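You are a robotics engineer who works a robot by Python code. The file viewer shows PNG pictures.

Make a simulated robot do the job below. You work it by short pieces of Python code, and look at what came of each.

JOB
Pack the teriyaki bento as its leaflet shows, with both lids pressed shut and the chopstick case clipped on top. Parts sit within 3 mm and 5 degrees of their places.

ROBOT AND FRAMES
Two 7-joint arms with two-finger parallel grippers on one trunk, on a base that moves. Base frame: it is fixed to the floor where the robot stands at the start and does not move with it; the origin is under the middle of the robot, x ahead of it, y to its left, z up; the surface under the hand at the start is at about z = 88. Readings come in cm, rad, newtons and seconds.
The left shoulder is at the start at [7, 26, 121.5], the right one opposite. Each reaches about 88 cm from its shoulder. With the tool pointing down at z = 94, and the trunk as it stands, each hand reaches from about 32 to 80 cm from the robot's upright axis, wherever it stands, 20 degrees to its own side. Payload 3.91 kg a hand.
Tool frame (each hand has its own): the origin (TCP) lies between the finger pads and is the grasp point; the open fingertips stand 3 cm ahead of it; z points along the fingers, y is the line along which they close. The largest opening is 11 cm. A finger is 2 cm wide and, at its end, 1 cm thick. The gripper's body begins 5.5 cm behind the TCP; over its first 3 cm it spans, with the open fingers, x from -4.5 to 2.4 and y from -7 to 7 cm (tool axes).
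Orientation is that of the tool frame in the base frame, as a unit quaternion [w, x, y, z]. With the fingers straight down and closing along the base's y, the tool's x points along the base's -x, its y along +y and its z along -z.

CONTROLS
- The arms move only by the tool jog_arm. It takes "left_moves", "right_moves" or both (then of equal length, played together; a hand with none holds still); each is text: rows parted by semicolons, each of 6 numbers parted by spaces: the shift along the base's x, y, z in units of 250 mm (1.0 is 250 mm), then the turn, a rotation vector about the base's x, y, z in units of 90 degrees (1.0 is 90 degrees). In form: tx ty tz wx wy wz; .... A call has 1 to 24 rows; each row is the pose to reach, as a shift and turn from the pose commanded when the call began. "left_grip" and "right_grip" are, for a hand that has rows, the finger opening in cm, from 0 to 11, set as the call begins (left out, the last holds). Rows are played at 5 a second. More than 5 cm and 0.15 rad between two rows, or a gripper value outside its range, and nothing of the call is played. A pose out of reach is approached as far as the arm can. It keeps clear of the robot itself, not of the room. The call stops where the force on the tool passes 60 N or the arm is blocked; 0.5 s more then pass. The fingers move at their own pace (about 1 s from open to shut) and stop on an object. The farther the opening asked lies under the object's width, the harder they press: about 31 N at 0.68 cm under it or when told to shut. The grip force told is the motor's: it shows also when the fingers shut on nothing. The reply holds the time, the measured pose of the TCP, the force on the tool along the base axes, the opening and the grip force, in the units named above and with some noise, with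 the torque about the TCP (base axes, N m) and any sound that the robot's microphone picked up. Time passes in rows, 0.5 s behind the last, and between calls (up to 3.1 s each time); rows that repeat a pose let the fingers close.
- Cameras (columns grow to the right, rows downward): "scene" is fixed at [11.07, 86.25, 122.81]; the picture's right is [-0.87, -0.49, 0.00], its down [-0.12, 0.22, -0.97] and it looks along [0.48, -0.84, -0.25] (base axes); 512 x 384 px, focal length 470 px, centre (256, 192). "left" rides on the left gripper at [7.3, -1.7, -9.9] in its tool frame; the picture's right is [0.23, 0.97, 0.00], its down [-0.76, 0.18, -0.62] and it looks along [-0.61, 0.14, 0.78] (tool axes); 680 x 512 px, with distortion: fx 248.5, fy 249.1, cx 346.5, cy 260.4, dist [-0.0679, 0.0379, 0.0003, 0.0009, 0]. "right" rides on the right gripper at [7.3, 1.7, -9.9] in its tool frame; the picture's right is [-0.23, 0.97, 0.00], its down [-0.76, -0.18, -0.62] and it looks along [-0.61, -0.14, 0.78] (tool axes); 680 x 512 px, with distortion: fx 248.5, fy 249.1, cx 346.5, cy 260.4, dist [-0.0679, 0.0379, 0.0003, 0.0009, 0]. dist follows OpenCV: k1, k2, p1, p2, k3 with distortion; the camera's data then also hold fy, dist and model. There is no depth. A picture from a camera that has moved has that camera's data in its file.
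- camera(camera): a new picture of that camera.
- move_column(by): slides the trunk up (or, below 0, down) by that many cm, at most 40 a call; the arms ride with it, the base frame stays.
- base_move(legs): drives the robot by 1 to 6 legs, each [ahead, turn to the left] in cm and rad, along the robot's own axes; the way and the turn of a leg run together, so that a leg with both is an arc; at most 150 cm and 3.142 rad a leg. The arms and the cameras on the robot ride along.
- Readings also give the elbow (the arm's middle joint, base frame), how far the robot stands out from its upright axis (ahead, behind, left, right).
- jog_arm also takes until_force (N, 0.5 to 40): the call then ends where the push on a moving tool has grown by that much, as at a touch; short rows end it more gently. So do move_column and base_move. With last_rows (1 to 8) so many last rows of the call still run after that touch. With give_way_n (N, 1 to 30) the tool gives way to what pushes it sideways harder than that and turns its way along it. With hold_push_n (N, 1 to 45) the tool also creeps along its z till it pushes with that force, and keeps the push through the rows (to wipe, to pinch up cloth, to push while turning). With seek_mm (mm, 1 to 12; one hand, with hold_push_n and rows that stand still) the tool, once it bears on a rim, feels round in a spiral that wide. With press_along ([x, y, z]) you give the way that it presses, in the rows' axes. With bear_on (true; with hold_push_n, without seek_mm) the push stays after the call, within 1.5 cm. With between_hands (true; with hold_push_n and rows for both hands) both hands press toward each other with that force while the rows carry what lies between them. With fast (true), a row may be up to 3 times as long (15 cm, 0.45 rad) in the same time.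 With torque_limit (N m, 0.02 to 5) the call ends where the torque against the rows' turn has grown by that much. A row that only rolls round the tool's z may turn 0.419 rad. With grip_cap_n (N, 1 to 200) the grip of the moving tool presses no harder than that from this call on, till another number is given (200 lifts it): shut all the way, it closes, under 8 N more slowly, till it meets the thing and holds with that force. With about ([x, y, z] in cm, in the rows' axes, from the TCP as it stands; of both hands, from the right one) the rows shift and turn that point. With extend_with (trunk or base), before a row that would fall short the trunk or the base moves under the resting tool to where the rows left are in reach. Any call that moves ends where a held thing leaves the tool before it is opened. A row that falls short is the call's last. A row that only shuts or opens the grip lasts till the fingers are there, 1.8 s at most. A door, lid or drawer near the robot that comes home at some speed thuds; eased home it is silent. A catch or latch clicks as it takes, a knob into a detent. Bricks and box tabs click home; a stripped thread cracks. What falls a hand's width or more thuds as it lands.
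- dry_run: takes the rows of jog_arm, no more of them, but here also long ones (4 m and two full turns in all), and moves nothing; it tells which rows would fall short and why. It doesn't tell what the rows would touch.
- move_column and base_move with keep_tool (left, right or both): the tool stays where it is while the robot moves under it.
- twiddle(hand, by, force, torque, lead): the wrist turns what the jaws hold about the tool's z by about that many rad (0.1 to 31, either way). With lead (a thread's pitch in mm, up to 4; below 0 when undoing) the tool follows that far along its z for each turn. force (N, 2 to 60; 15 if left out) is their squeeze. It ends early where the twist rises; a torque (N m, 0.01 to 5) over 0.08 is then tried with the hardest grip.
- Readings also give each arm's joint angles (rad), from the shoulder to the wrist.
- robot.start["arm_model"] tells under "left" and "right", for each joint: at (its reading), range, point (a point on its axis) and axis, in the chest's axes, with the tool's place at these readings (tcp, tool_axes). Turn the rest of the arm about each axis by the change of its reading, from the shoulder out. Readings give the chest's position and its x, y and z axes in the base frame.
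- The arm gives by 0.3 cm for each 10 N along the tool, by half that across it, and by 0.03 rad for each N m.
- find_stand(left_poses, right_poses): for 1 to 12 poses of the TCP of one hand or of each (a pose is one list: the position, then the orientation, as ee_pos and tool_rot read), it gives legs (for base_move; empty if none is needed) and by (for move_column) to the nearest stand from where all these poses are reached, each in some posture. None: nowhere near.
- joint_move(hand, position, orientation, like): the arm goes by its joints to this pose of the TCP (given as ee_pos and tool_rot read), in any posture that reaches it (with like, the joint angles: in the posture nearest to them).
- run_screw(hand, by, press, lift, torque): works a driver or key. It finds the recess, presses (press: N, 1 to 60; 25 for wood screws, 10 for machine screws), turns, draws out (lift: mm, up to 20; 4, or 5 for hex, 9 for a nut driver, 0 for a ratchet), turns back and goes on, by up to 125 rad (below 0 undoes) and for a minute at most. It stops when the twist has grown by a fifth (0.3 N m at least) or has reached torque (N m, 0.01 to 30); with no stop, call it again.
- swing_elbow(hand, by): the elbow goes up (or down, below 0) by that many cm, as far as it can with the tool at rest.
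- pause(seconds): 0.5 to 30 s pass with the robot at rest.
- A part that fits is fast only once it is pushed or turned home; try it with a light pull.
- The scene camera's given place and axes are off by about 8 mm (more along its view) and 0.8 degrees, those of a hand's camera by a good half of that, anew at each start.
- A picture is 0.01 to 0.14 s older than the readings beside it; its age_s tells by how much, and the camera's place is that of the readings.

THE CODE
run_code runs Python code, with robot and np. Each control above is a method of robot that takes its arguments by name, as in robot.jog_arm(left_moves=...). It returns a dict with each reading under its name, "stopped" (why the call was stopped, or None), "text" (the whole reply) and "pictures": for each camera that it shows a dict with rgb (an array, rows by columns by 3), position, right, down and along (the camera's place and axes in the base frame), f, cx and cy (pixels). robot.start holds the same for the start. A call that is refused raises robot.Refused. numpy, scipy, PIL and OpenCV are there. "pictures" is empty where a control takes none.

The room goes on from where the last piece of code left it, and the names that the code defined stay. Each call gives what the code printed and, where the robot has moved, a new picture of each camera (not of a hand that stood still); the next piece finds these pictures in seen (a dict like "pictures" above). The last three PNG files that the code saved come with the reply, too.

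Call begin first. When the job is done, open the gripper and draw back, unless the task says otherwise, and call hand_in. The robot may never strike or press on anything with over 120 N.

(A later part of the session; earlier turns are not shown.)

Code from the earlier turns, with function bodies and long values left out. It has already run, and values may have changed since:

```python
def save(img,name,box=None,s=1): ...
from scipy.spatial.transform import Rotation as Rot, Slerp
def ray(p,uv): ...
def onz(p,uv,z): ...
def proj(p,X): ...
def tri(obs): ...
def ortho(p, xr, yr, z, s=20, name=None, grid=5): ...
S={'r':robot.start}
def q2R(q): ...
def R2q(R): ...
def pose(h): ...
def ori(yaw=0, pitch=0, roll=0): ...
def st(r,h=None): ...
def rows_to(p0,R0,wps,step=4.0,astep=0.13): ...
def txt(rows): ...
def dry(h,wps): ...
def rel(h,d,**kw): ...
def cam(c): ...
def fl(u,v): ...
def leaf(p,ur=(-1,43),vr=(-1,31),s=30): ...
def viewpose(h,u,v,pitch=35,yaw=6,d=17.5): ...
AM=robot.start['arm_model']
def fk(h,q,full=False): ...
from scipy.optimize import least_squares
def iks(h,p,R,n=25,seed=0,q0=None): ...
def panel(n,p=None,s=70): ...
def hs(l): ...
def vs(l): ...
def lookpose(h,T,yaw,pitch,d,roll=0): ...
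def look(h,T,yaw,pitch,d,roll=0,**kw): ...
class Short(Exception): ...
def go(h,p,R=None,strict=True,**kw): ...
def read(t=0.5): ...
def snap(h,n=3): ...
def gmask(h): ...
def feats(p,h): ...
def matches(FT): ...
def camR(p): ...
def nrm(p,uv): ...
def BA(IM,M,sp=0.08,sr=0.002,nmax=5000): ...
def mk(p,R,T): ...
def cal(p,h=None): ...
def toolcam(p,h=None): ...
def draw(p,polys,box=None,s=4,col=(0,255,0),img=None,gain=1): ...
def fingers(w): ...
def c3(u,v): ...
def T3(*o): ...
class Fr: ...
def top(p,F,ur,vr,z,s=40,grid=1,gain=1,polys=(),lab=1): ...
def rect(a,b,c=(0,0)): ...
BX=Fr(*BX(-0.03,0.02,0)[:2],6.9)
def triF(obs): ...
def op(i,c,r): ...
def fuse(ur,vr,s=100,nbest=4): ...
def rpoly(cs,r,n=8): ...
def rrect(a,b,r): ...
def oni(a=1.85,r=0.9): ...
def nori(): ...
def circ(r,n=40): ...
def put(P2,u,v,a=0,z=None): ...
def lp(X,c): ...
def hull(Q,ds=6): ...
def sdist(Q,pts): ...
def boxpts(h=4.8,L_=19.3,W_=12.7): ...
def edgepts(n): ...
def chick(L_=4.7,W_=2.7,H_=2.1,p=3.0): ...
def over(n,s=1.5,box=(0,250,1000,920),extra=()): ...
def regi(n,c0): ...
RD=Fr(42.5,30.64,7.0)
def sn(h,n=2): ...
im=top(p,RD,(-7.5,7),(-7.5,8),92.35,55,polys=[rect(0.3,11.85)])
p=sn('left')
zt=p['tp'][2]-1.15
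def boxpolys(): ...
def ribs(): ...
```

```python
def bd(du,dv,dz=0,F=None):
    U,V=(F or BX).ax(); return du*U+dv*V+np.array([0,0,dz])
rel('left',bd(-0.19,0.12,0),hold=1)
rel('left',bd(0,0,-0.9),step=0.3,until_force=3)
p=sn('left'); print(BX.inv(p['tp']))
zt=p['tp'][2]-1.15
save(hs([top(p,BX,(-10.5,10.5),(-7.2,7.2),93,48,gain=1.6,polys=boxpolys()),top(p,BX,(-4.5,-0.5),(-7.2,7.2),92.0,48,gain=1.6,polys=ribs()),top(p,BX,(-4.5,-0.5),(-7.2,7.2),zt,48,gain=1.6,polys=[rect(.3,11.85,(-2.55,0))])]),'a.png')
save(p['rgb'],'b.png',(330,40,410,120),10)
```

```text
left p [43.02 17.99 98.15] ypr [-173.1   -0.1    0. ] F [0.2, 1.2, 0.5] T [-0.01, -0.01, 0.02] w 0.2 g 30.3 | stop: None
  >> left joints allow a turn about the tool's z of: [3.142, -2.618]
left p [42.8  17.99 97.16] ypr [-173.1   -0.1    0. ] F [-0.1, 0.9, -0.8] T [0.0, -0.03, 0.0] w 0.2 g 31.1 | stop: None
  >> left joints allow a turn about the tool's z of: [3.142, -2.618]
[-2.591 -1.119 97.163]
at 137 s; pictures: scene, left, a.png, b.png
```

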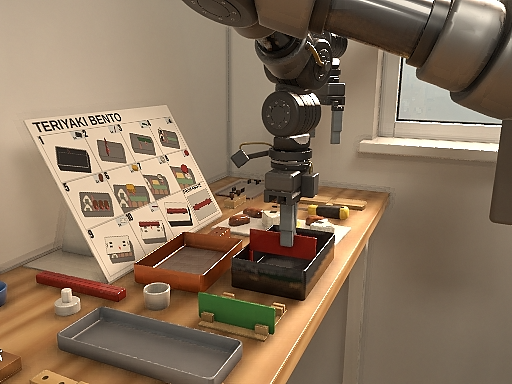

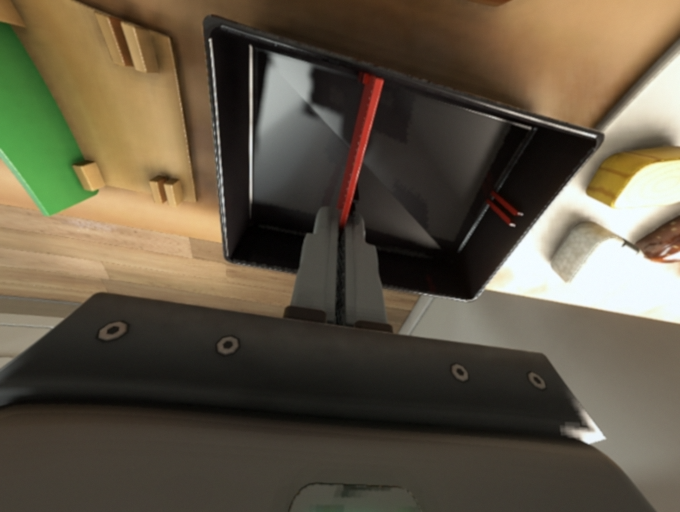

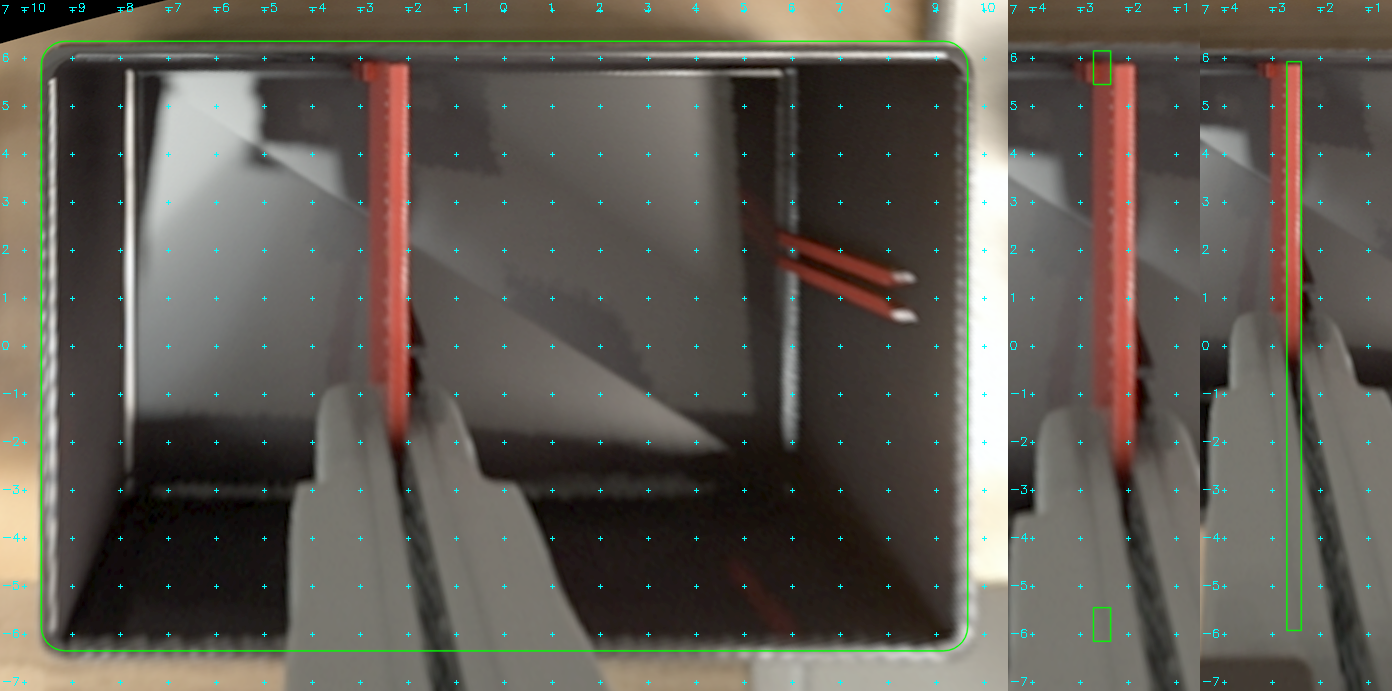

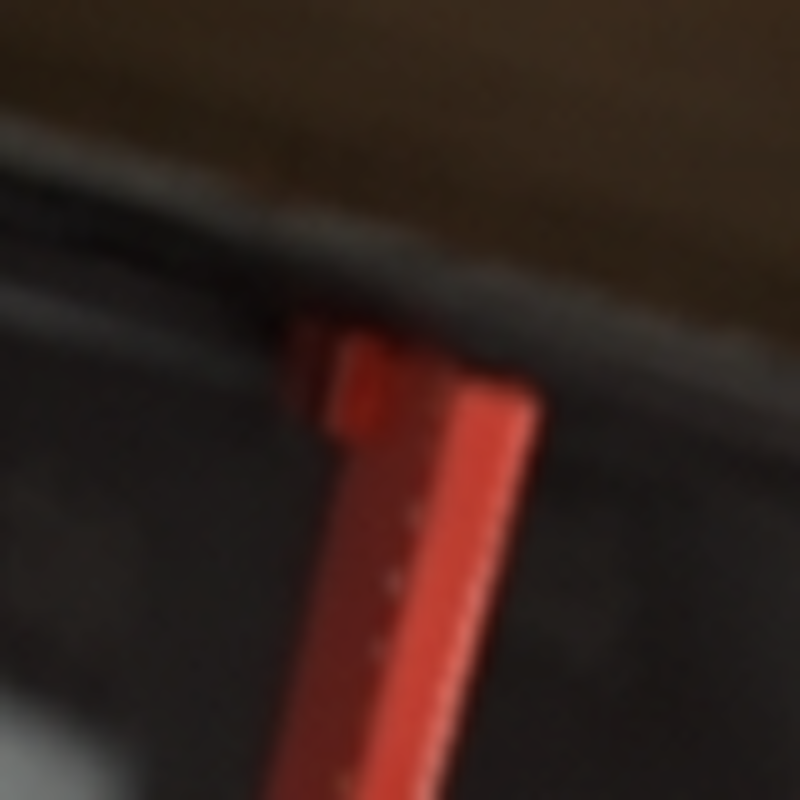

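```python
rel('left',bd(0,0,-1.6),step=0.2,until_force=5)
if not S['r']['stopped']:
    rel('left',bd(0,0,-2.8),step=0.2,until_force=6)
st(read(),'left')
```

```text
left p [42.94 18.09 95.63] ypr [-173.1   -0.1    0. ] F [-0.5, -0.5, 1.2] T [-0.04, 0.02, -0.05] w 0.2 g 31.0 | stop: None
  >> left joints allow a turn about the tool's z of: [3.142, -2.793]
left p [42.89 17.96 93.63] ypr [-173.1   -0.1    0. ] F [0.6, -0.7, 0.8] T [0.01, 0.04, 0.02] w 0.2 g 31.1 | stop: stopped in row 13 (left hand): the force on the tool changed by as much as was asked; the commanded pose now lies on the row's line, as far along as the tool got
  >> left joints allow a turn about the tool's z of: [3.142, -2.793]
  >> stopped in row 13 (left hand): the force on the tool changed by as much as was asked; the commanded pose now lies on the row's line, as far along as the tool got
left p [42.89 17.96 93.63] ypr [-173.1   -0.1    0. ] F [-0.1, 0.4, 0.5] T [0.0, 0.03, 0.0] w 0.2 g 30.8 | stop: None
at 143 s; pictures: scene, left
```

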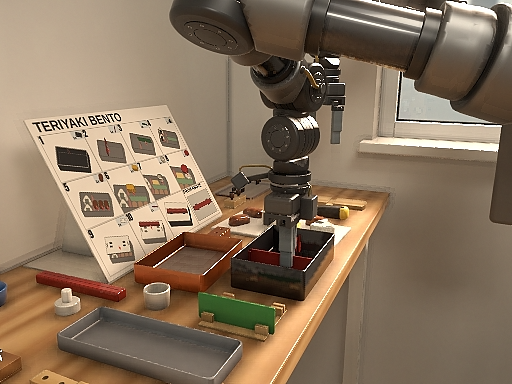

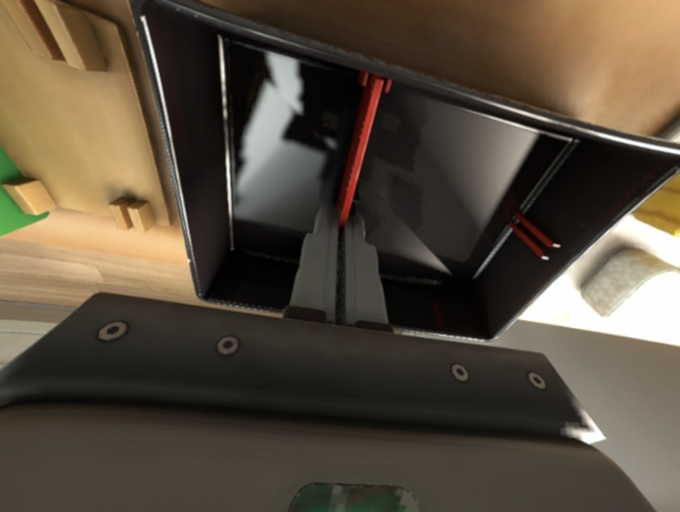

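```python
for i in range(3):
    rel('left',[0,0,-0.17],hold=2)
```

```text
left p [42.89 17.96 93.63] ypr [-173.1   -0.1    0. ] F [0.7, 0.2, 2.6] T [0.0, 0.07, -0.02] w 0.2 g 30.9 | stop: None
  >> left joints allow a turn about the tool's z of: [3.142, -2.793]
left p [42.89 17.96 93.62] ypr [-173.1   -0.1    0. ] F [-0.4, 0.4, 8.8] T [0.0, 0.08, -0.04] w 0.2 g 30.6 | stop: None
  >> left joints allow a turn about the tool's z of: [3.142, -2.793]
left p [42.89 17.96 93.62] ypr [-173.1   -0.1    0. ] F [-1.2, 2.3, 13.9] T [0.01, 0.09, -0.03] w 0.2 g 31.2 | stop: None
  >> left joints allow a turn about the tool's z of: [3.142, -2.793]
at 145 s; pictures: scene
```

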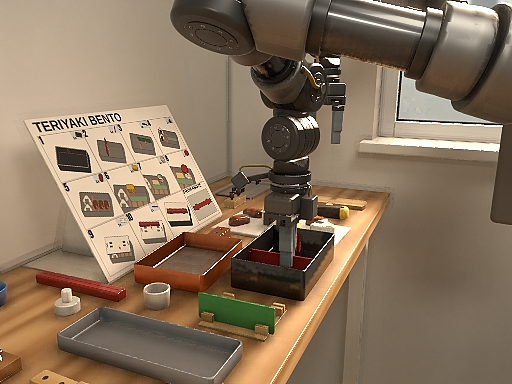

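```python
rel('left',[0,0,0.45],hold=1)
rel('left',[0,0,0],grip=2.0,hold=3)
rel('left',[0,0,6],step=2)
a=cal(look('left',BX(-2.5,0,91),97,0,22,grip=9,quiet=True))
go('left',BX(-2,0,104),ori(187,0),quiet=True)
b=cal(look('left',BX(-2.5,0,91),277,0,22,quiet=True))
save(hs([top(p,BX,(-10.5,10.5),(-7.2,7.2),93,38,gain=1.6,polys=boxpolys()) for p in (a,b)]),'a.png')
save(hs([top(p,BX,(-5,0),(-7.2,7.2),92.2,70,gain=1.6,polys=[rect(.3,11.85,(-2.55,0))]) for p in (a,b)]),'b.png')
print(BX.inv(a['position']),BX.inv(b['position']))
```

```text
left p [42.89 17.96 93.63] ypr [-173.1   -0.1    0. ] F [-1.0, 0.3, 3.4] T [0.02, 0.05, -0.03] w 0.2 g 31.1 | stop: None
  >> left joints allow a turn about the tool's z of: [3.142, -2.793]
left p [42.9  18.03 93.38] ypr [-173.1   -0.1    0. ] F [0.8, -1.5, -0.1] T [0.0, 0.0, -0.01] w 2.0 g 0.0 | stop: None
  >> left joints allow a turn about the tool's z of: [3.142, -2.793]
left p [43.01 18.03 99.45] ypr [-173.1   -0.1    0. ] F [-0.5, 0.1, -0.2] T [-0.03, 0.0, 0.01] w 2.0 g 0.0 | stop: None
  >> left joints allow a turn about the tool's z of: [3.142, -2.618]
[  6.12    1.359 110.32 ] [-10.837  -1.297 110.385]
at 160 s; pictures: scene, left, a.png, b.png
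```

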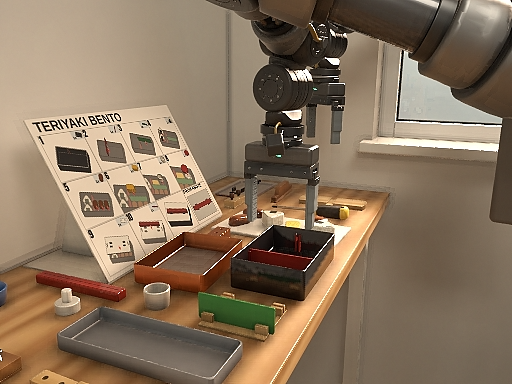

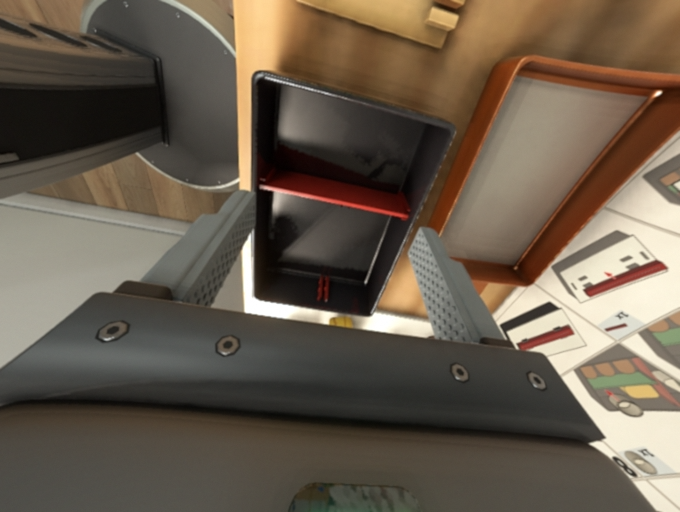

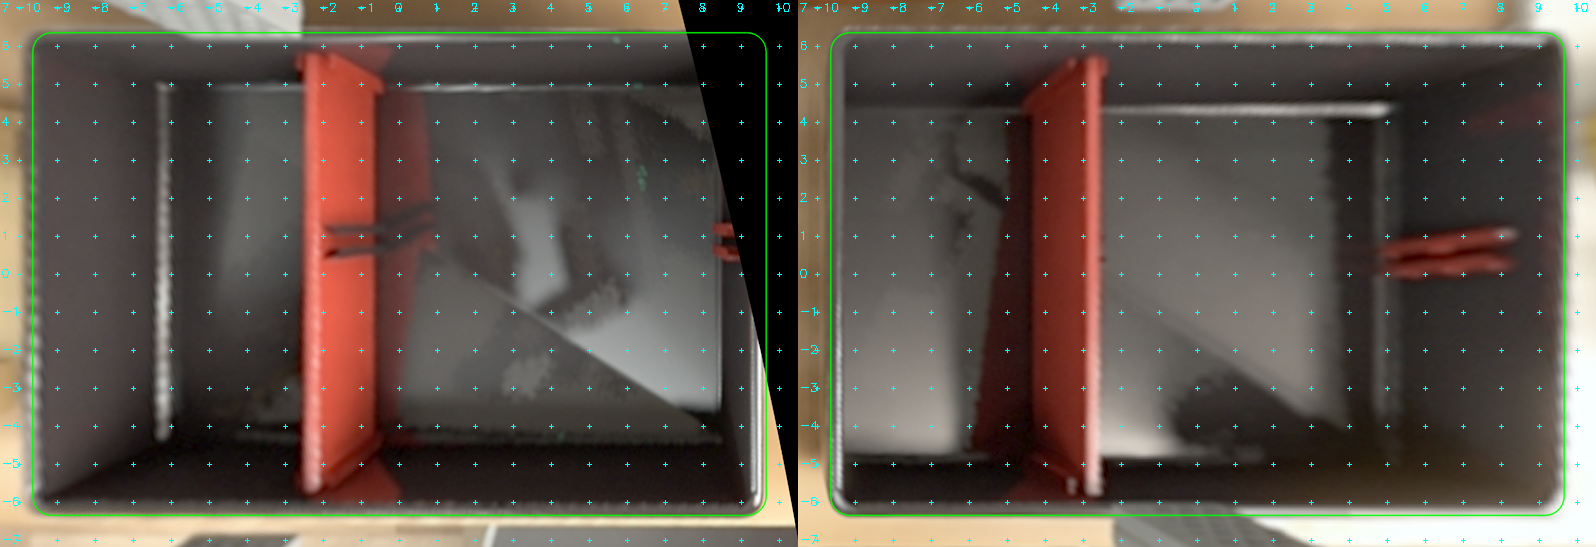

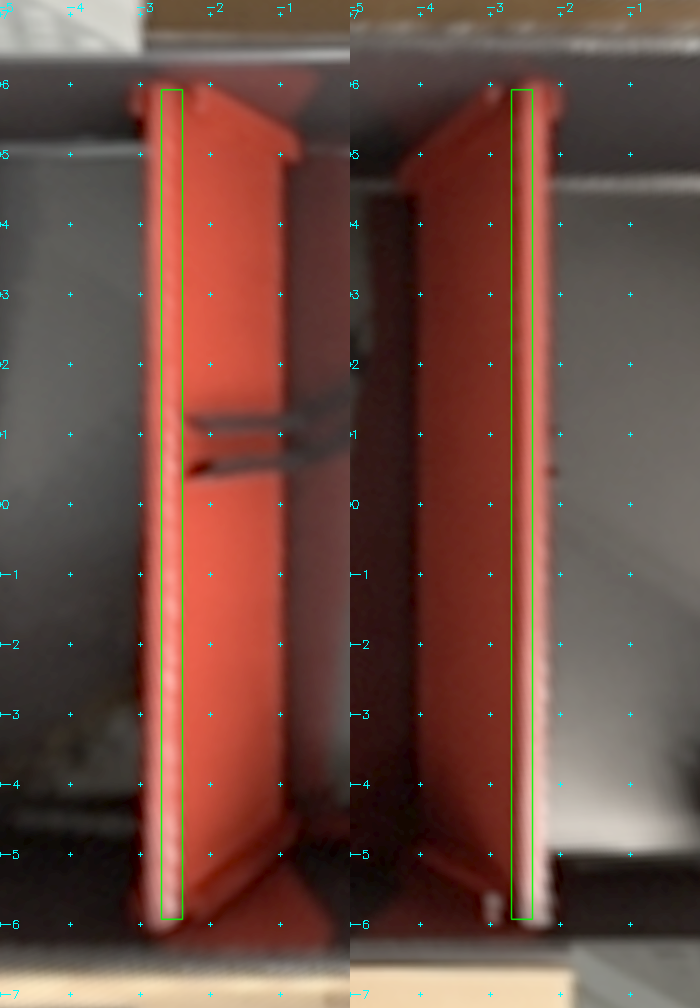

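```python
GD=Fr(41.83,36.2,6.85)
go('left',GD(0,-1.2,101),ori(186.8,0),grip=3.2,quiet=True)
go('left',GD(0,-1.2,97),ori(186.8,0),hold=2)
p=sn('left'); print(GD.inv(p['tp']))
save(top(p,GD,(-3,7),(-7.5,8),92.35,60,polys=[rect(0.3,11.5)]),'a.png')
```

```text
left p [40.62 36.07 97.03] ypr [-173.     0.     0.1] F [0.4, 0.6, 0.0] T [0.01, -0.01, 0.01] w 3.17 g 0.1 | stop: None
  >> left joints allow a turn about the tool's z of: [2.793, -3.142]
[-0.033 -1.108 97.003]
at 165 s; pictures: scene, left, a.png
```

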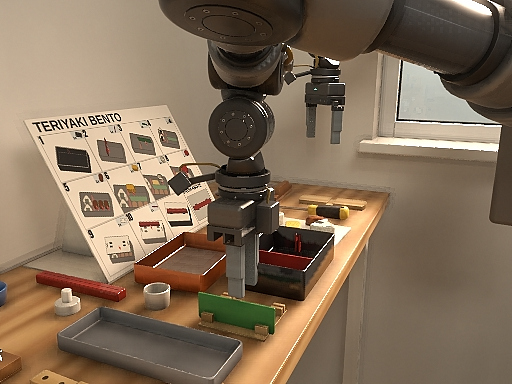

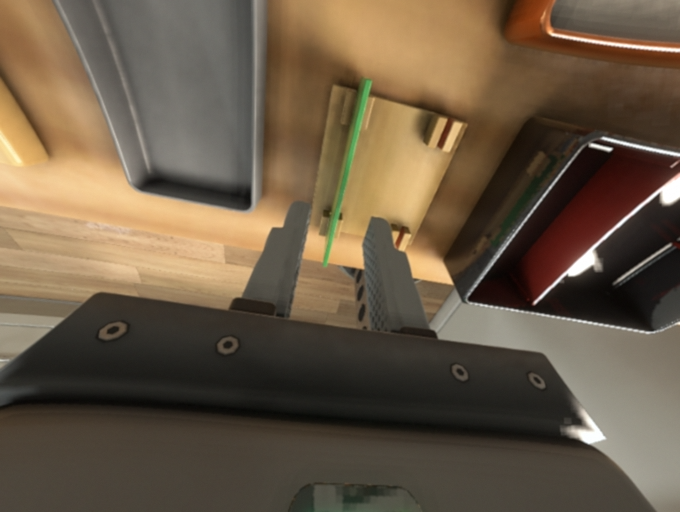

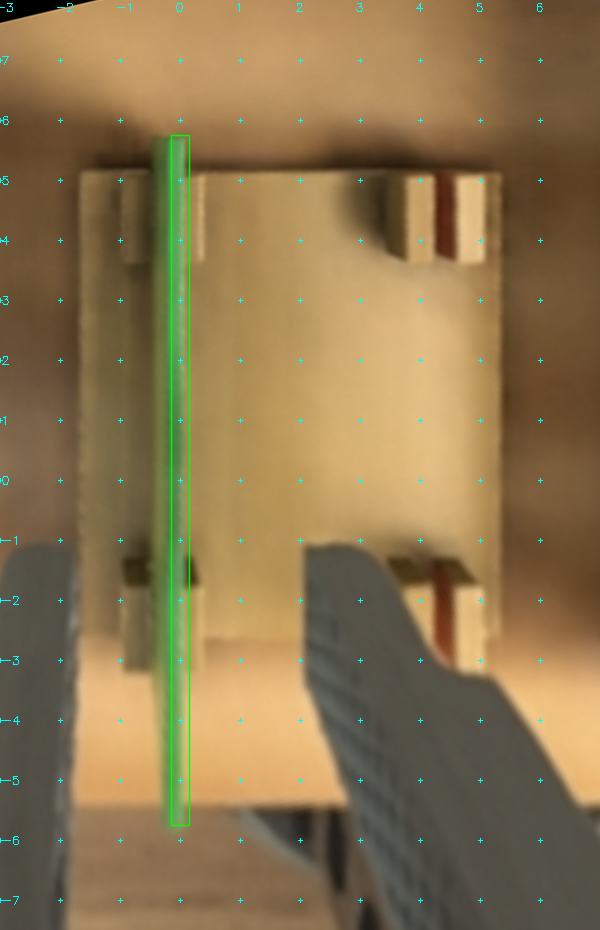

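```python
rel('left',bd(-0.05,0,-3.45),step=0.8,until_force=6)
rel('left',[0,0,0],grip=0,hold=5)
rel('left',[0,0,8],step=1.0)
go('left',BX(3.47-1.08,0.83,101.5),ori(96.9,0),quiet=True)
go('left',BX(3.47-1.08,0.83,98.6),ori(96.9,0),step=1,hold=2)
p=sn('left'); print(BX.inv(p['tp']))
def gview(p):
    zt=p['tp'][2]-1.2
    save(vs([top(p,BX,(-10.5,10.5),(-7.2,7.2),93,55,gain=1.6,polys=boxpolys()),top(p,BX,(-10.5,10.5),(-1,2.5),92.0,55,gain=1.6,polys=ribs()),top(p,BX,(-10.5,10.5),(-1,2.5),zt,55,gain=1.6,polys=[rect(11.5,.3,(3.47,0.82))])]),'a.png')
gview(p)
```

```text
left p [40.56 36.09 93.63] ypr [-172.9    0.     0.1] F [0.1, -0.4, -0.1] T [-0.01, 0.02, 0.0] w 3.17 g 0.1 | stop: None
  >> left joints allow a turn about the tool's z of: [2.793, -3.142]
left p [40.58 36.1  93.59] ypr [-173.1    0.3   -0.4] F [-0.2, 0.6, 0.3] T [0.02, -0.01, 0.0] w 0.19 g 30.8 | stop: None
  >> left joints allow a turn about the tool's z of: [2.793, -3.142]
left p [ 40.71  36.02 101.43] ypr [-173.1    0.3   -0.4] F [0.6, 0.5, -1.2] T [0.01, 0.01, 0.01] w 0.19 g 31.0 | stop: None
  >> left joints allow a turn about the tool's z of: [2.793, -3.142]
left p [45.29 13.41 98.76] ypr [96.8 -0.2  0.1] F [-0.2, 0.2, -0.7] T [0.01, 0.02, -0.01] w 0.19 g 30.6 | stop: None
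  >> left joints allow a turn about the tool's z of: [1.745, -4.363]
[ 2.313  0.776 98.787]
at 177 s; pictures: scene, left, a.png
```

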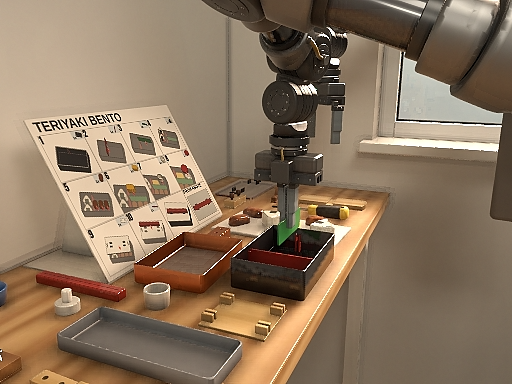

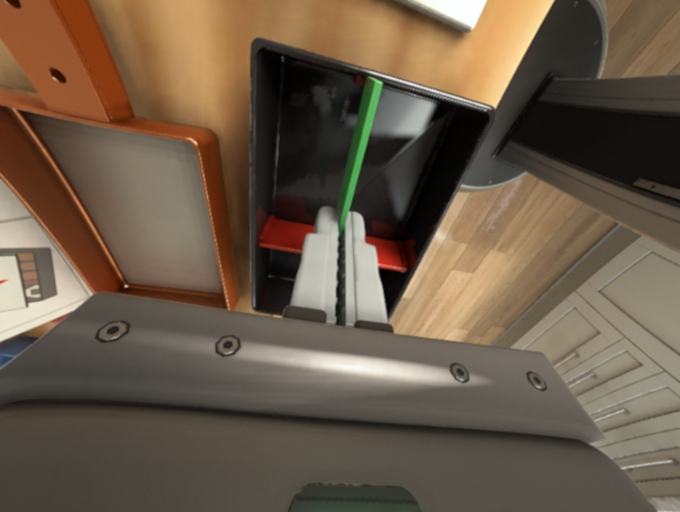

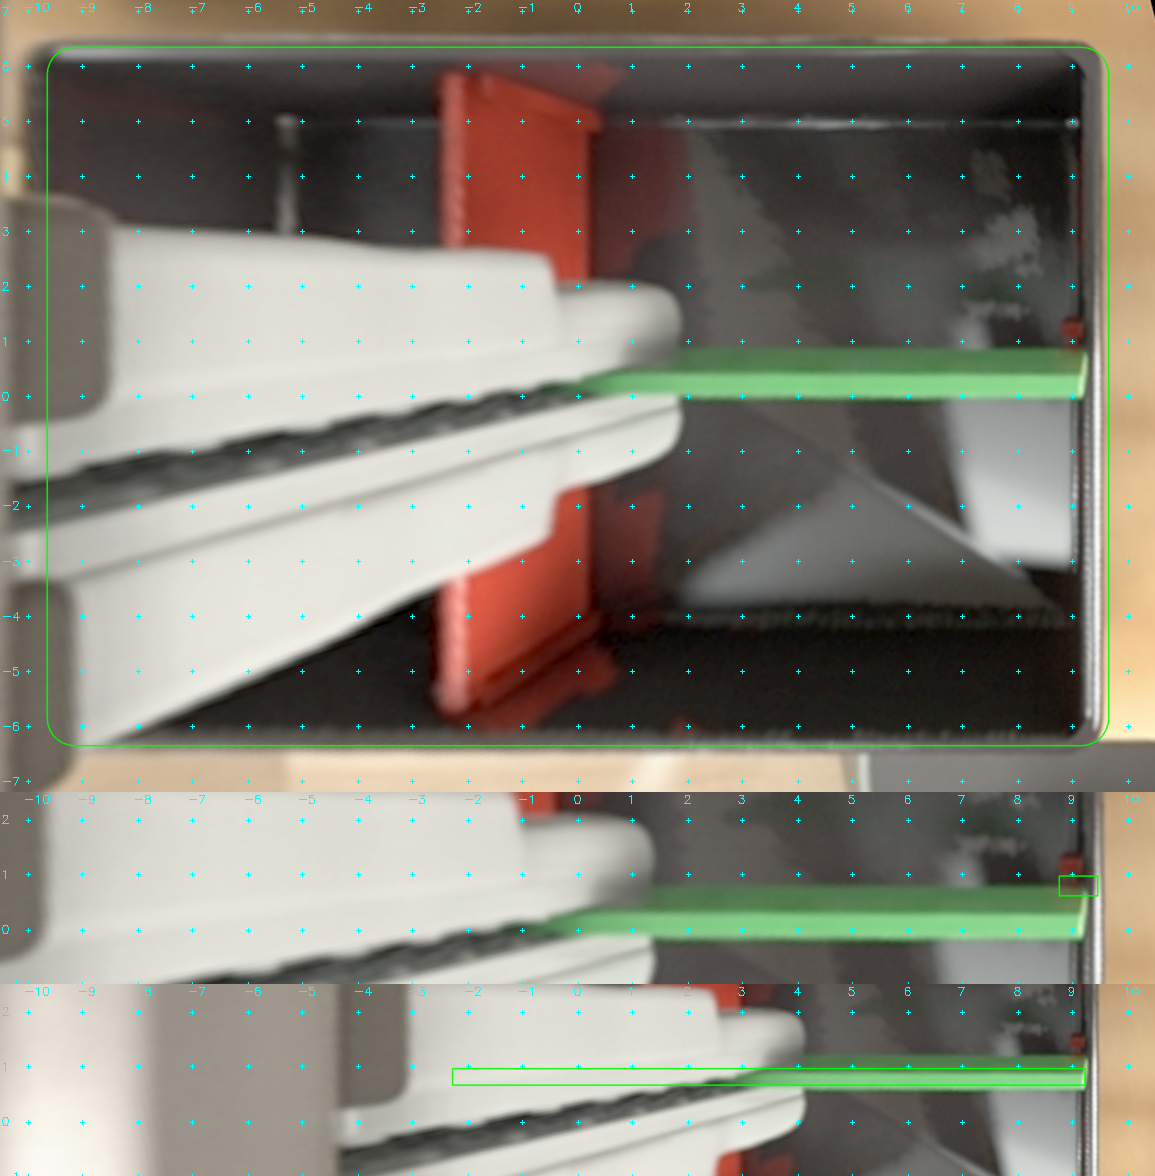

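```python
rel('left',bd(-0.13,0.08,0),hold=1)
rel('left',bd(0,0,-0.9),step=0.15,until_force=3)
p=sn('left'); print(BX.inv(p['tp'])); gview(p)
```

```text
left p [45.44 13.37 98.6 ] ypr [96.8 -0.2  0.1] F [-0.6, -0.1, 0.7] T [-0.03, -0.02, 0.02] w 0.19 g 31.4 | stop: None
  >> left joints allow a turn about the tool's z of: [1.745, -4.363]
left p [45.19 13.3  97.74] ypr [96.8 -0.1  0.1] F [-0.3, 0.7, -0.3] T [0.0, 0.04, -0.04] w 0.19 g 30.9 | stop: None
  >> left joints allow a turn about the tool's z of: [1.745, -4.363]
[ 2.272  0.732 97.746]
at 180 s; pictures: scene, left, a.png
```

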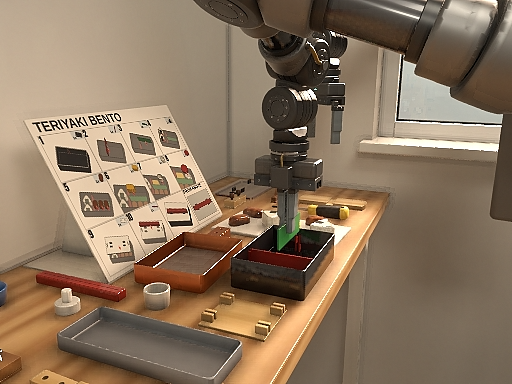

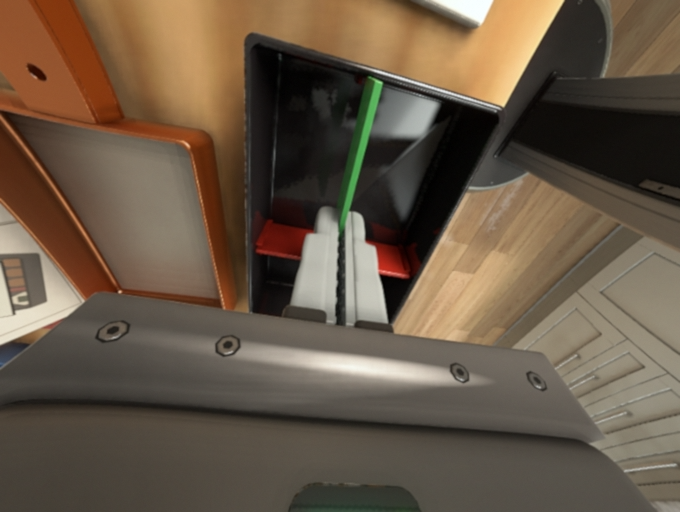

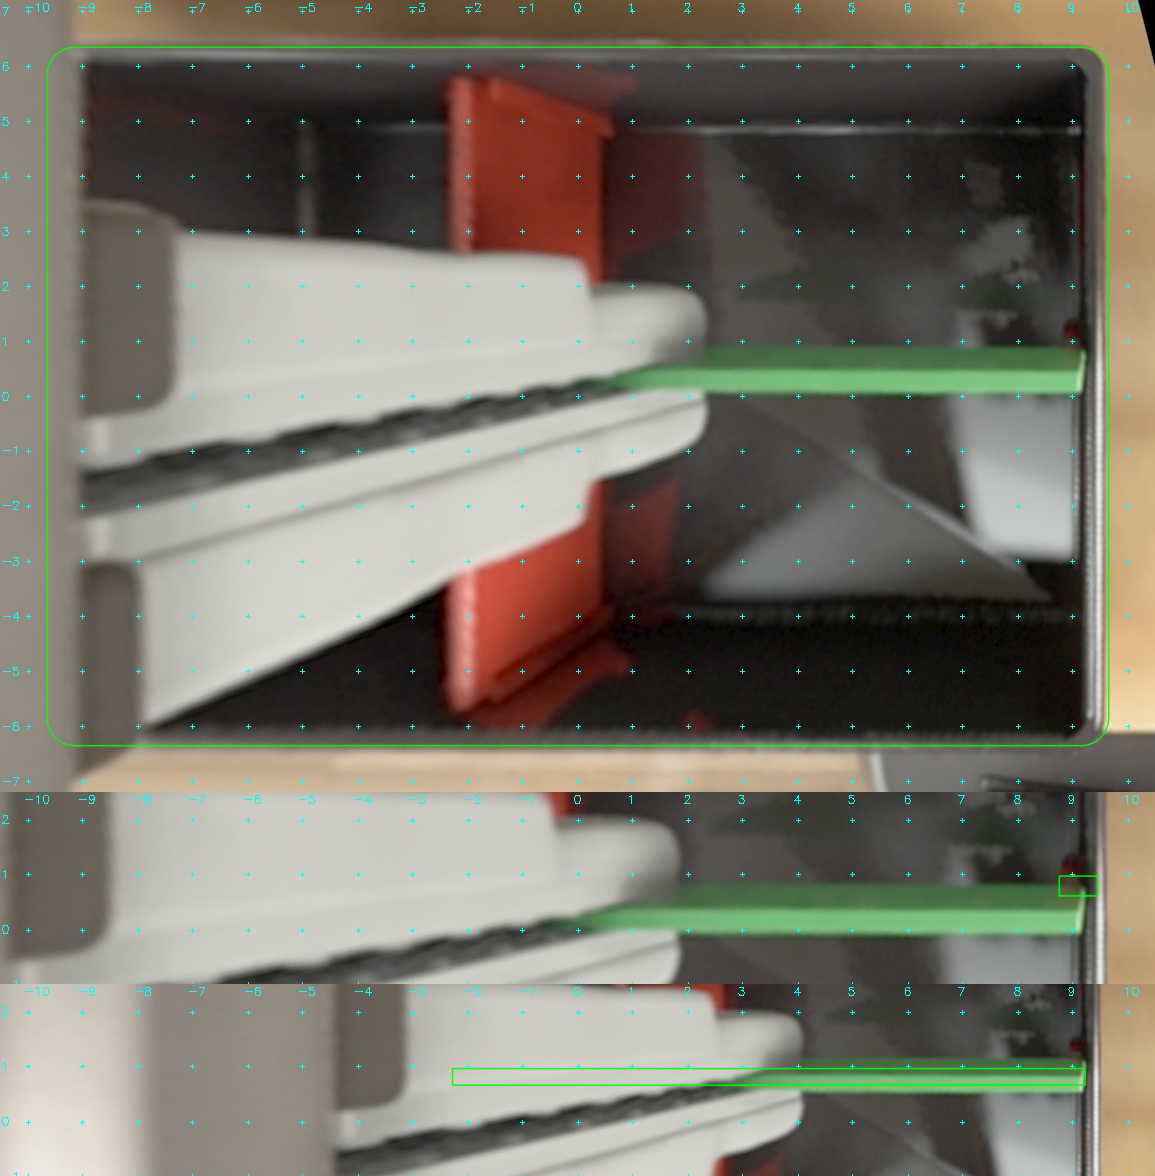

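```python
rel('left',bd(-0.04,0.09,0),hold=1)
rel('left',bd(0,0,-1.6),step=0.15,until_force=4)
if not S['r']['stopped']:
    rel('left',bd(0,0,-3.0),step=0.2,until_force=6)
st(read(),'left')
```

```text
left p [45.39 13.45 97.9 ] ypr [96.8 -0.2  0.1] F [0.2, 1.0, -0.3] T [0.0, -0.01, -0.01] w 0.19 g 31.1 | stop: None
  >> left joints allow a turn about the tool's z of: [1.745, -4.363]
left p [45.42 13.57 96.1 ] ypr [96.6 -0.2  0.1] F [0.7, 1.3, -0.4] T [0.03, -0.01, -0.04] w 0.19 g 31.3 | stop: None
  >> left joints allow a turn about the tool's z of: [1.745, -4.363]
left p [45.44 13.45 93.69] ypr [96.8 -0.1  0.1] F [0.2, 0.3, 0.8] T [0.04, -0.05, -0.01] w 0.19 g 31.2 | stop: stopped in row 15 (left hand): the force on the tool changed by as much as was asked; the commanded pose now lies on the row's line, as far along as the tool got
  >> left joints allow a turn about the tool's z of: [1.745, -4.363]
  >> stopped in row 15 (left hand): the force on the tool changed by as much as was asked; the commanded pose now lies on the row's line, as far along as the tool got
left p [45.44 13.45 93.69] ypr [96.8 -0.1  0.1] F [-0.3, -0.4, 0.7] T [0.05, 0.03, 0.0] w 0.19 g 31.0 | stop: None
at 187 s; pictures: scene, left
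```

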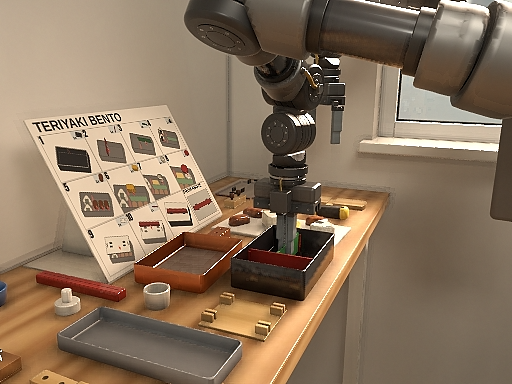

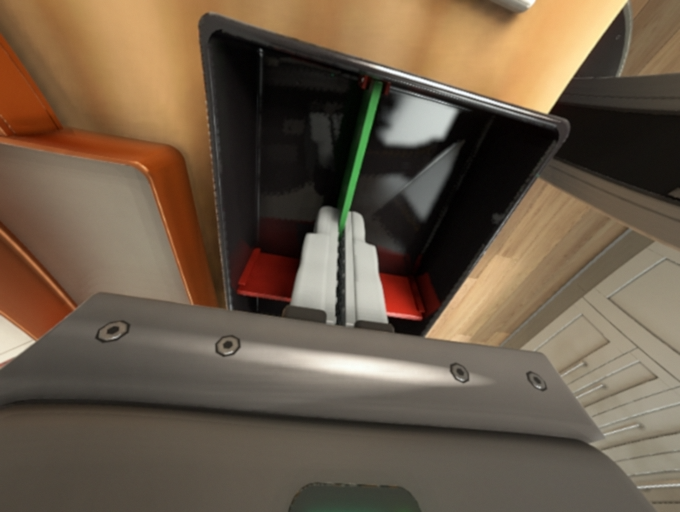

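```python
rel('left',[0,0,-0.5],step=0.17,hold=2)
rel('left',[0,0,0.5],hold=1)
rel('left',[0,0,0],grip=2.0,hold=3)
rel('left',[0,0,6],step=2)
a=cal(look('left',BX(1,0,91),97,0,21,grip=11,quiet=True))
b=cal(look('left',BX(0,0,91),187,-15,22,quiet=True))
def dv(): return [rect(.3,11.85,(-2.55,0)),rect(11.5,.3,(3.47,0.82))]
save(hs([top(p,BX,(-10.5,10.5),(-7.2,7.2),93,38,gain=1.6,polys=boxpolys()) for p in (a,b)]),'a.png')
save(hs([top(p,BX,(-10.5,10.5),(-7.2,7.2),92.4,38,gain=1.6,polys=dv()) for p in (a,b)]),'b.png')
```

```text
left p [45.43 13.42 93.66] ypr [96.9  0.2 -0.1] F [-0.2, 0.3, 11.1] T [0.27, 0.01, -0.03] w 0.19 g 31.3 | stop: None
  >> left joints allow a turn about the tool's z of: [1.745, -4.363]
left p [45.47 13.43 93.69] ypr [96.8 -0.1  0.2] F [0.2, -0.3, 1.7] T [0.06, 0.0, -0.01] w 0.19 g 30.4 | stop: None
  >> left joints allow a turn about the tool's z of: [1.745, -4.363]
left p [45.48 13.44 93.68] ypr [96.8 -0.1  0.2] F [0.4, 0.6, 0.5] T [0.0, 0.0, -0.03] w 1.96 g 0.1 | stop: None
  >> left joints allow a turn about the tool's z of: [1.745, -4.363]
left p [45.23 13.59 99.57] ypr [96.8 -0.2  0.2] F [0.4, 0.4, -1.0] T [0.02, -0.02, 0.01] w 1.96 g 0.1 | stop: None
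  >> left joints allow a turn about the tool's z of: [1.745, -4.363]
at 198 s; pictures: scene, left, a.png, b.png
```

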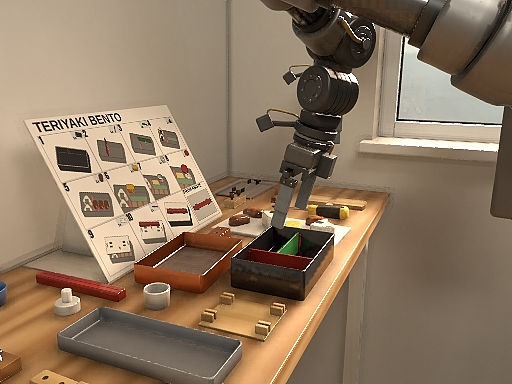

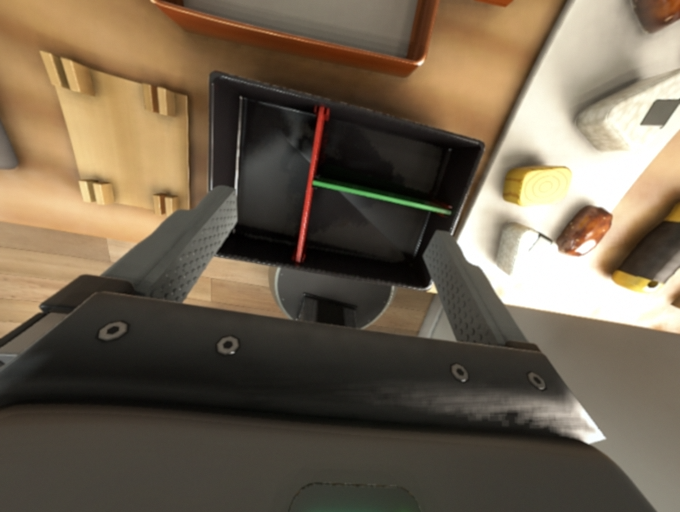

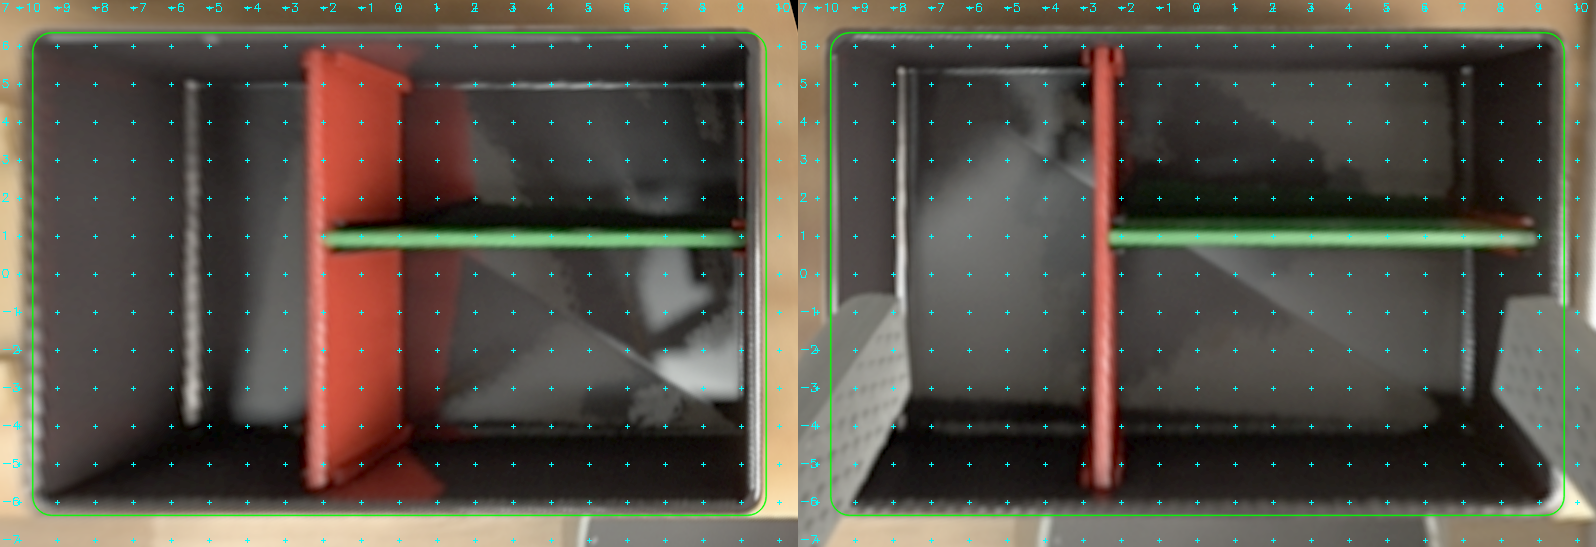

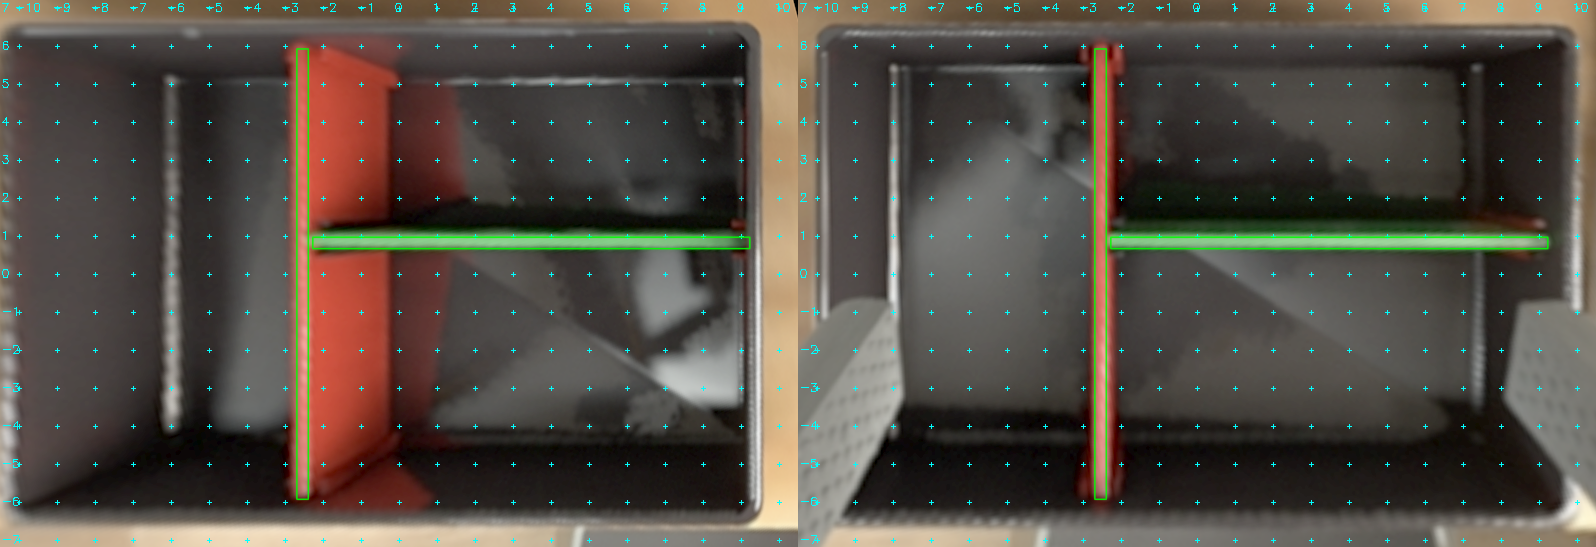

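```python
BX=Fr(*BX(-0.04,0.04,0)[:2],6.9)
def margin(h,p,R,stand,q0=None):
    old=S['r']; r=dict(old); t=np.radians(stand[2]); r['chest axes']=[[np.cos(t),np.sin(t),0],[-np.sin(t),np.cos(t),0],[0,0,1]]; r['chest position']=[stand[0],stand[1],stand[3]]; S['r']=r
    rg=np.array(AM[h]['range']); mid=rg.mean(1); half=(rg[:,1]-rg[:,0])/2; Rm=R.as_matrix()
    def f(q):
        a,B_=fk(h,q); return np.r_[(a-p),Rot.from_matrix(B_@Rm.T).as_rotvec()*30,0.15*((q-mid)/half)**3]
    s=least_squares(f,[1.8,0.2,-2.0,1.5,-1.1,0.2,0],bounds=(rg[:,0],rg[:,1]),max_nfev=60); S['r']=old
    e=np.linalg.norm(s.fun[:6]); return round(float(np.min(half-abs(s.x-mid))),2) if e<0.2 else -round(e,1)
T=[BX(-6,3,93),BX(-6,-3,93),BX(-6,3,104),BX(7,-3,93),[45,-4,93],[65,-8,93],[85,-11,91.5],[85,-11,100],[82,-26,92],[82,-26,102]]
for stand in [(0,0,25,121.5),(7.3,3.4,25,121.5),(7.3,3.4,25,113),(7,0,30,116),(6,2,35,116)]:
    print(stand,[margin('right',np.array(t,float),ori(187,0),stand) for t in T],[margin('left',np.array(t,float),ori(187,0),stand) for t in ([55,37,93],[69,39,92],BX(6,3,93),BX(0,0,97))])
print(S['r']['stands out'])
```

```text
(0, 0, 25, 121.5) [0.33, 0.3, 0.33, 0.4, 0.19, 0.3, np.float64(-3.1), np.float64(-3.4), np.float64(-0.6), np.float64(-1.3)] [0.32, np.float64(-7.8), 0.06, 0.24]
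(7.3, 3.4, 25, 121.5) [0.34, 0.27, 0.37, 0.14, np.float64(-1.8), 0.29, 0.27, 0.21, 0.23, 0.14] [0.36, np.float64(-2.0), 0.06, 0.23]
(7.3, 3.4, 25, 113) [0.37, 0.31, 0.4, 0.09, np.float64(-3.3), 0.25, 0.21, 0.0, 0.16, 0.0] [0.36, np.float64(-1.9), 0.09, 0.27]
(7, 0, 30, 116) [0.38, 0.31, 0.41, 0.13, np.float64(-3.1), 0.25, 0.23, 0.12, 0.16, 0.06] [0.35, np.float64(-4.2), 0.07, 0.25]
(6, 2, 35, 116) [0.41, 0.41, 0.41, 0.0, np.float64(-5.4), 0.17, 0.2, 0.11, 0.09, 0.0] [0.24, np.float64(-6.3), np.float64(-1.7), 0.1]
[60.5, 28.4, 43.3, 44.6]
at 198 s; pictures: none, as the robot has not moved
```

```python
go('left',[46,22,108],ori(187,0),quiet=True)
go('left',[46,32,114],ori(187,0),quiet=True)
r=st(robot.base_move(legs=[[0,0.40]])); print(r['robot x, y, heading'],r['chest position'])
a=cal(look('right',BX(0,0,91),187,-15,23))
save(top(a,BX,(-10.5,10.5),(-7.2,7.2),93,50,gain=1.6,polys=boxpolys()),'a.png')
```

```text
left p [ 29.85  47.44 114.27] ypr [-149.8    0.1   -0.4] F [-0.4, 0.2, 0.1] T [0.0, 0.01, -0.01] w 11.0 g 0.1 | stop: None
right p [ 54.81   3.74 109.88] ypr [-106.7   -0.    -0.3] F [-0.6, -0.1, 0.3] T [-0.01, 0.04, 0.01] w 11.0 g 0.1 | stop: None
[-0.16, 0.05, 0.402] [-0.03, -0.1, 121.8]
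right p [ 43.35  15.   102.35] ypr [-173.2  -15.1   -0.4] F [-0.2, 0.0, 0.2] T [-0.03, 0.02, 0.01] w 11.0 g 0.0 | stop: None
  >> right joints allow a turn about the tool's z of: [2.269, -3.665]
at 207 s; pictures: scene, right, left, a.png
```

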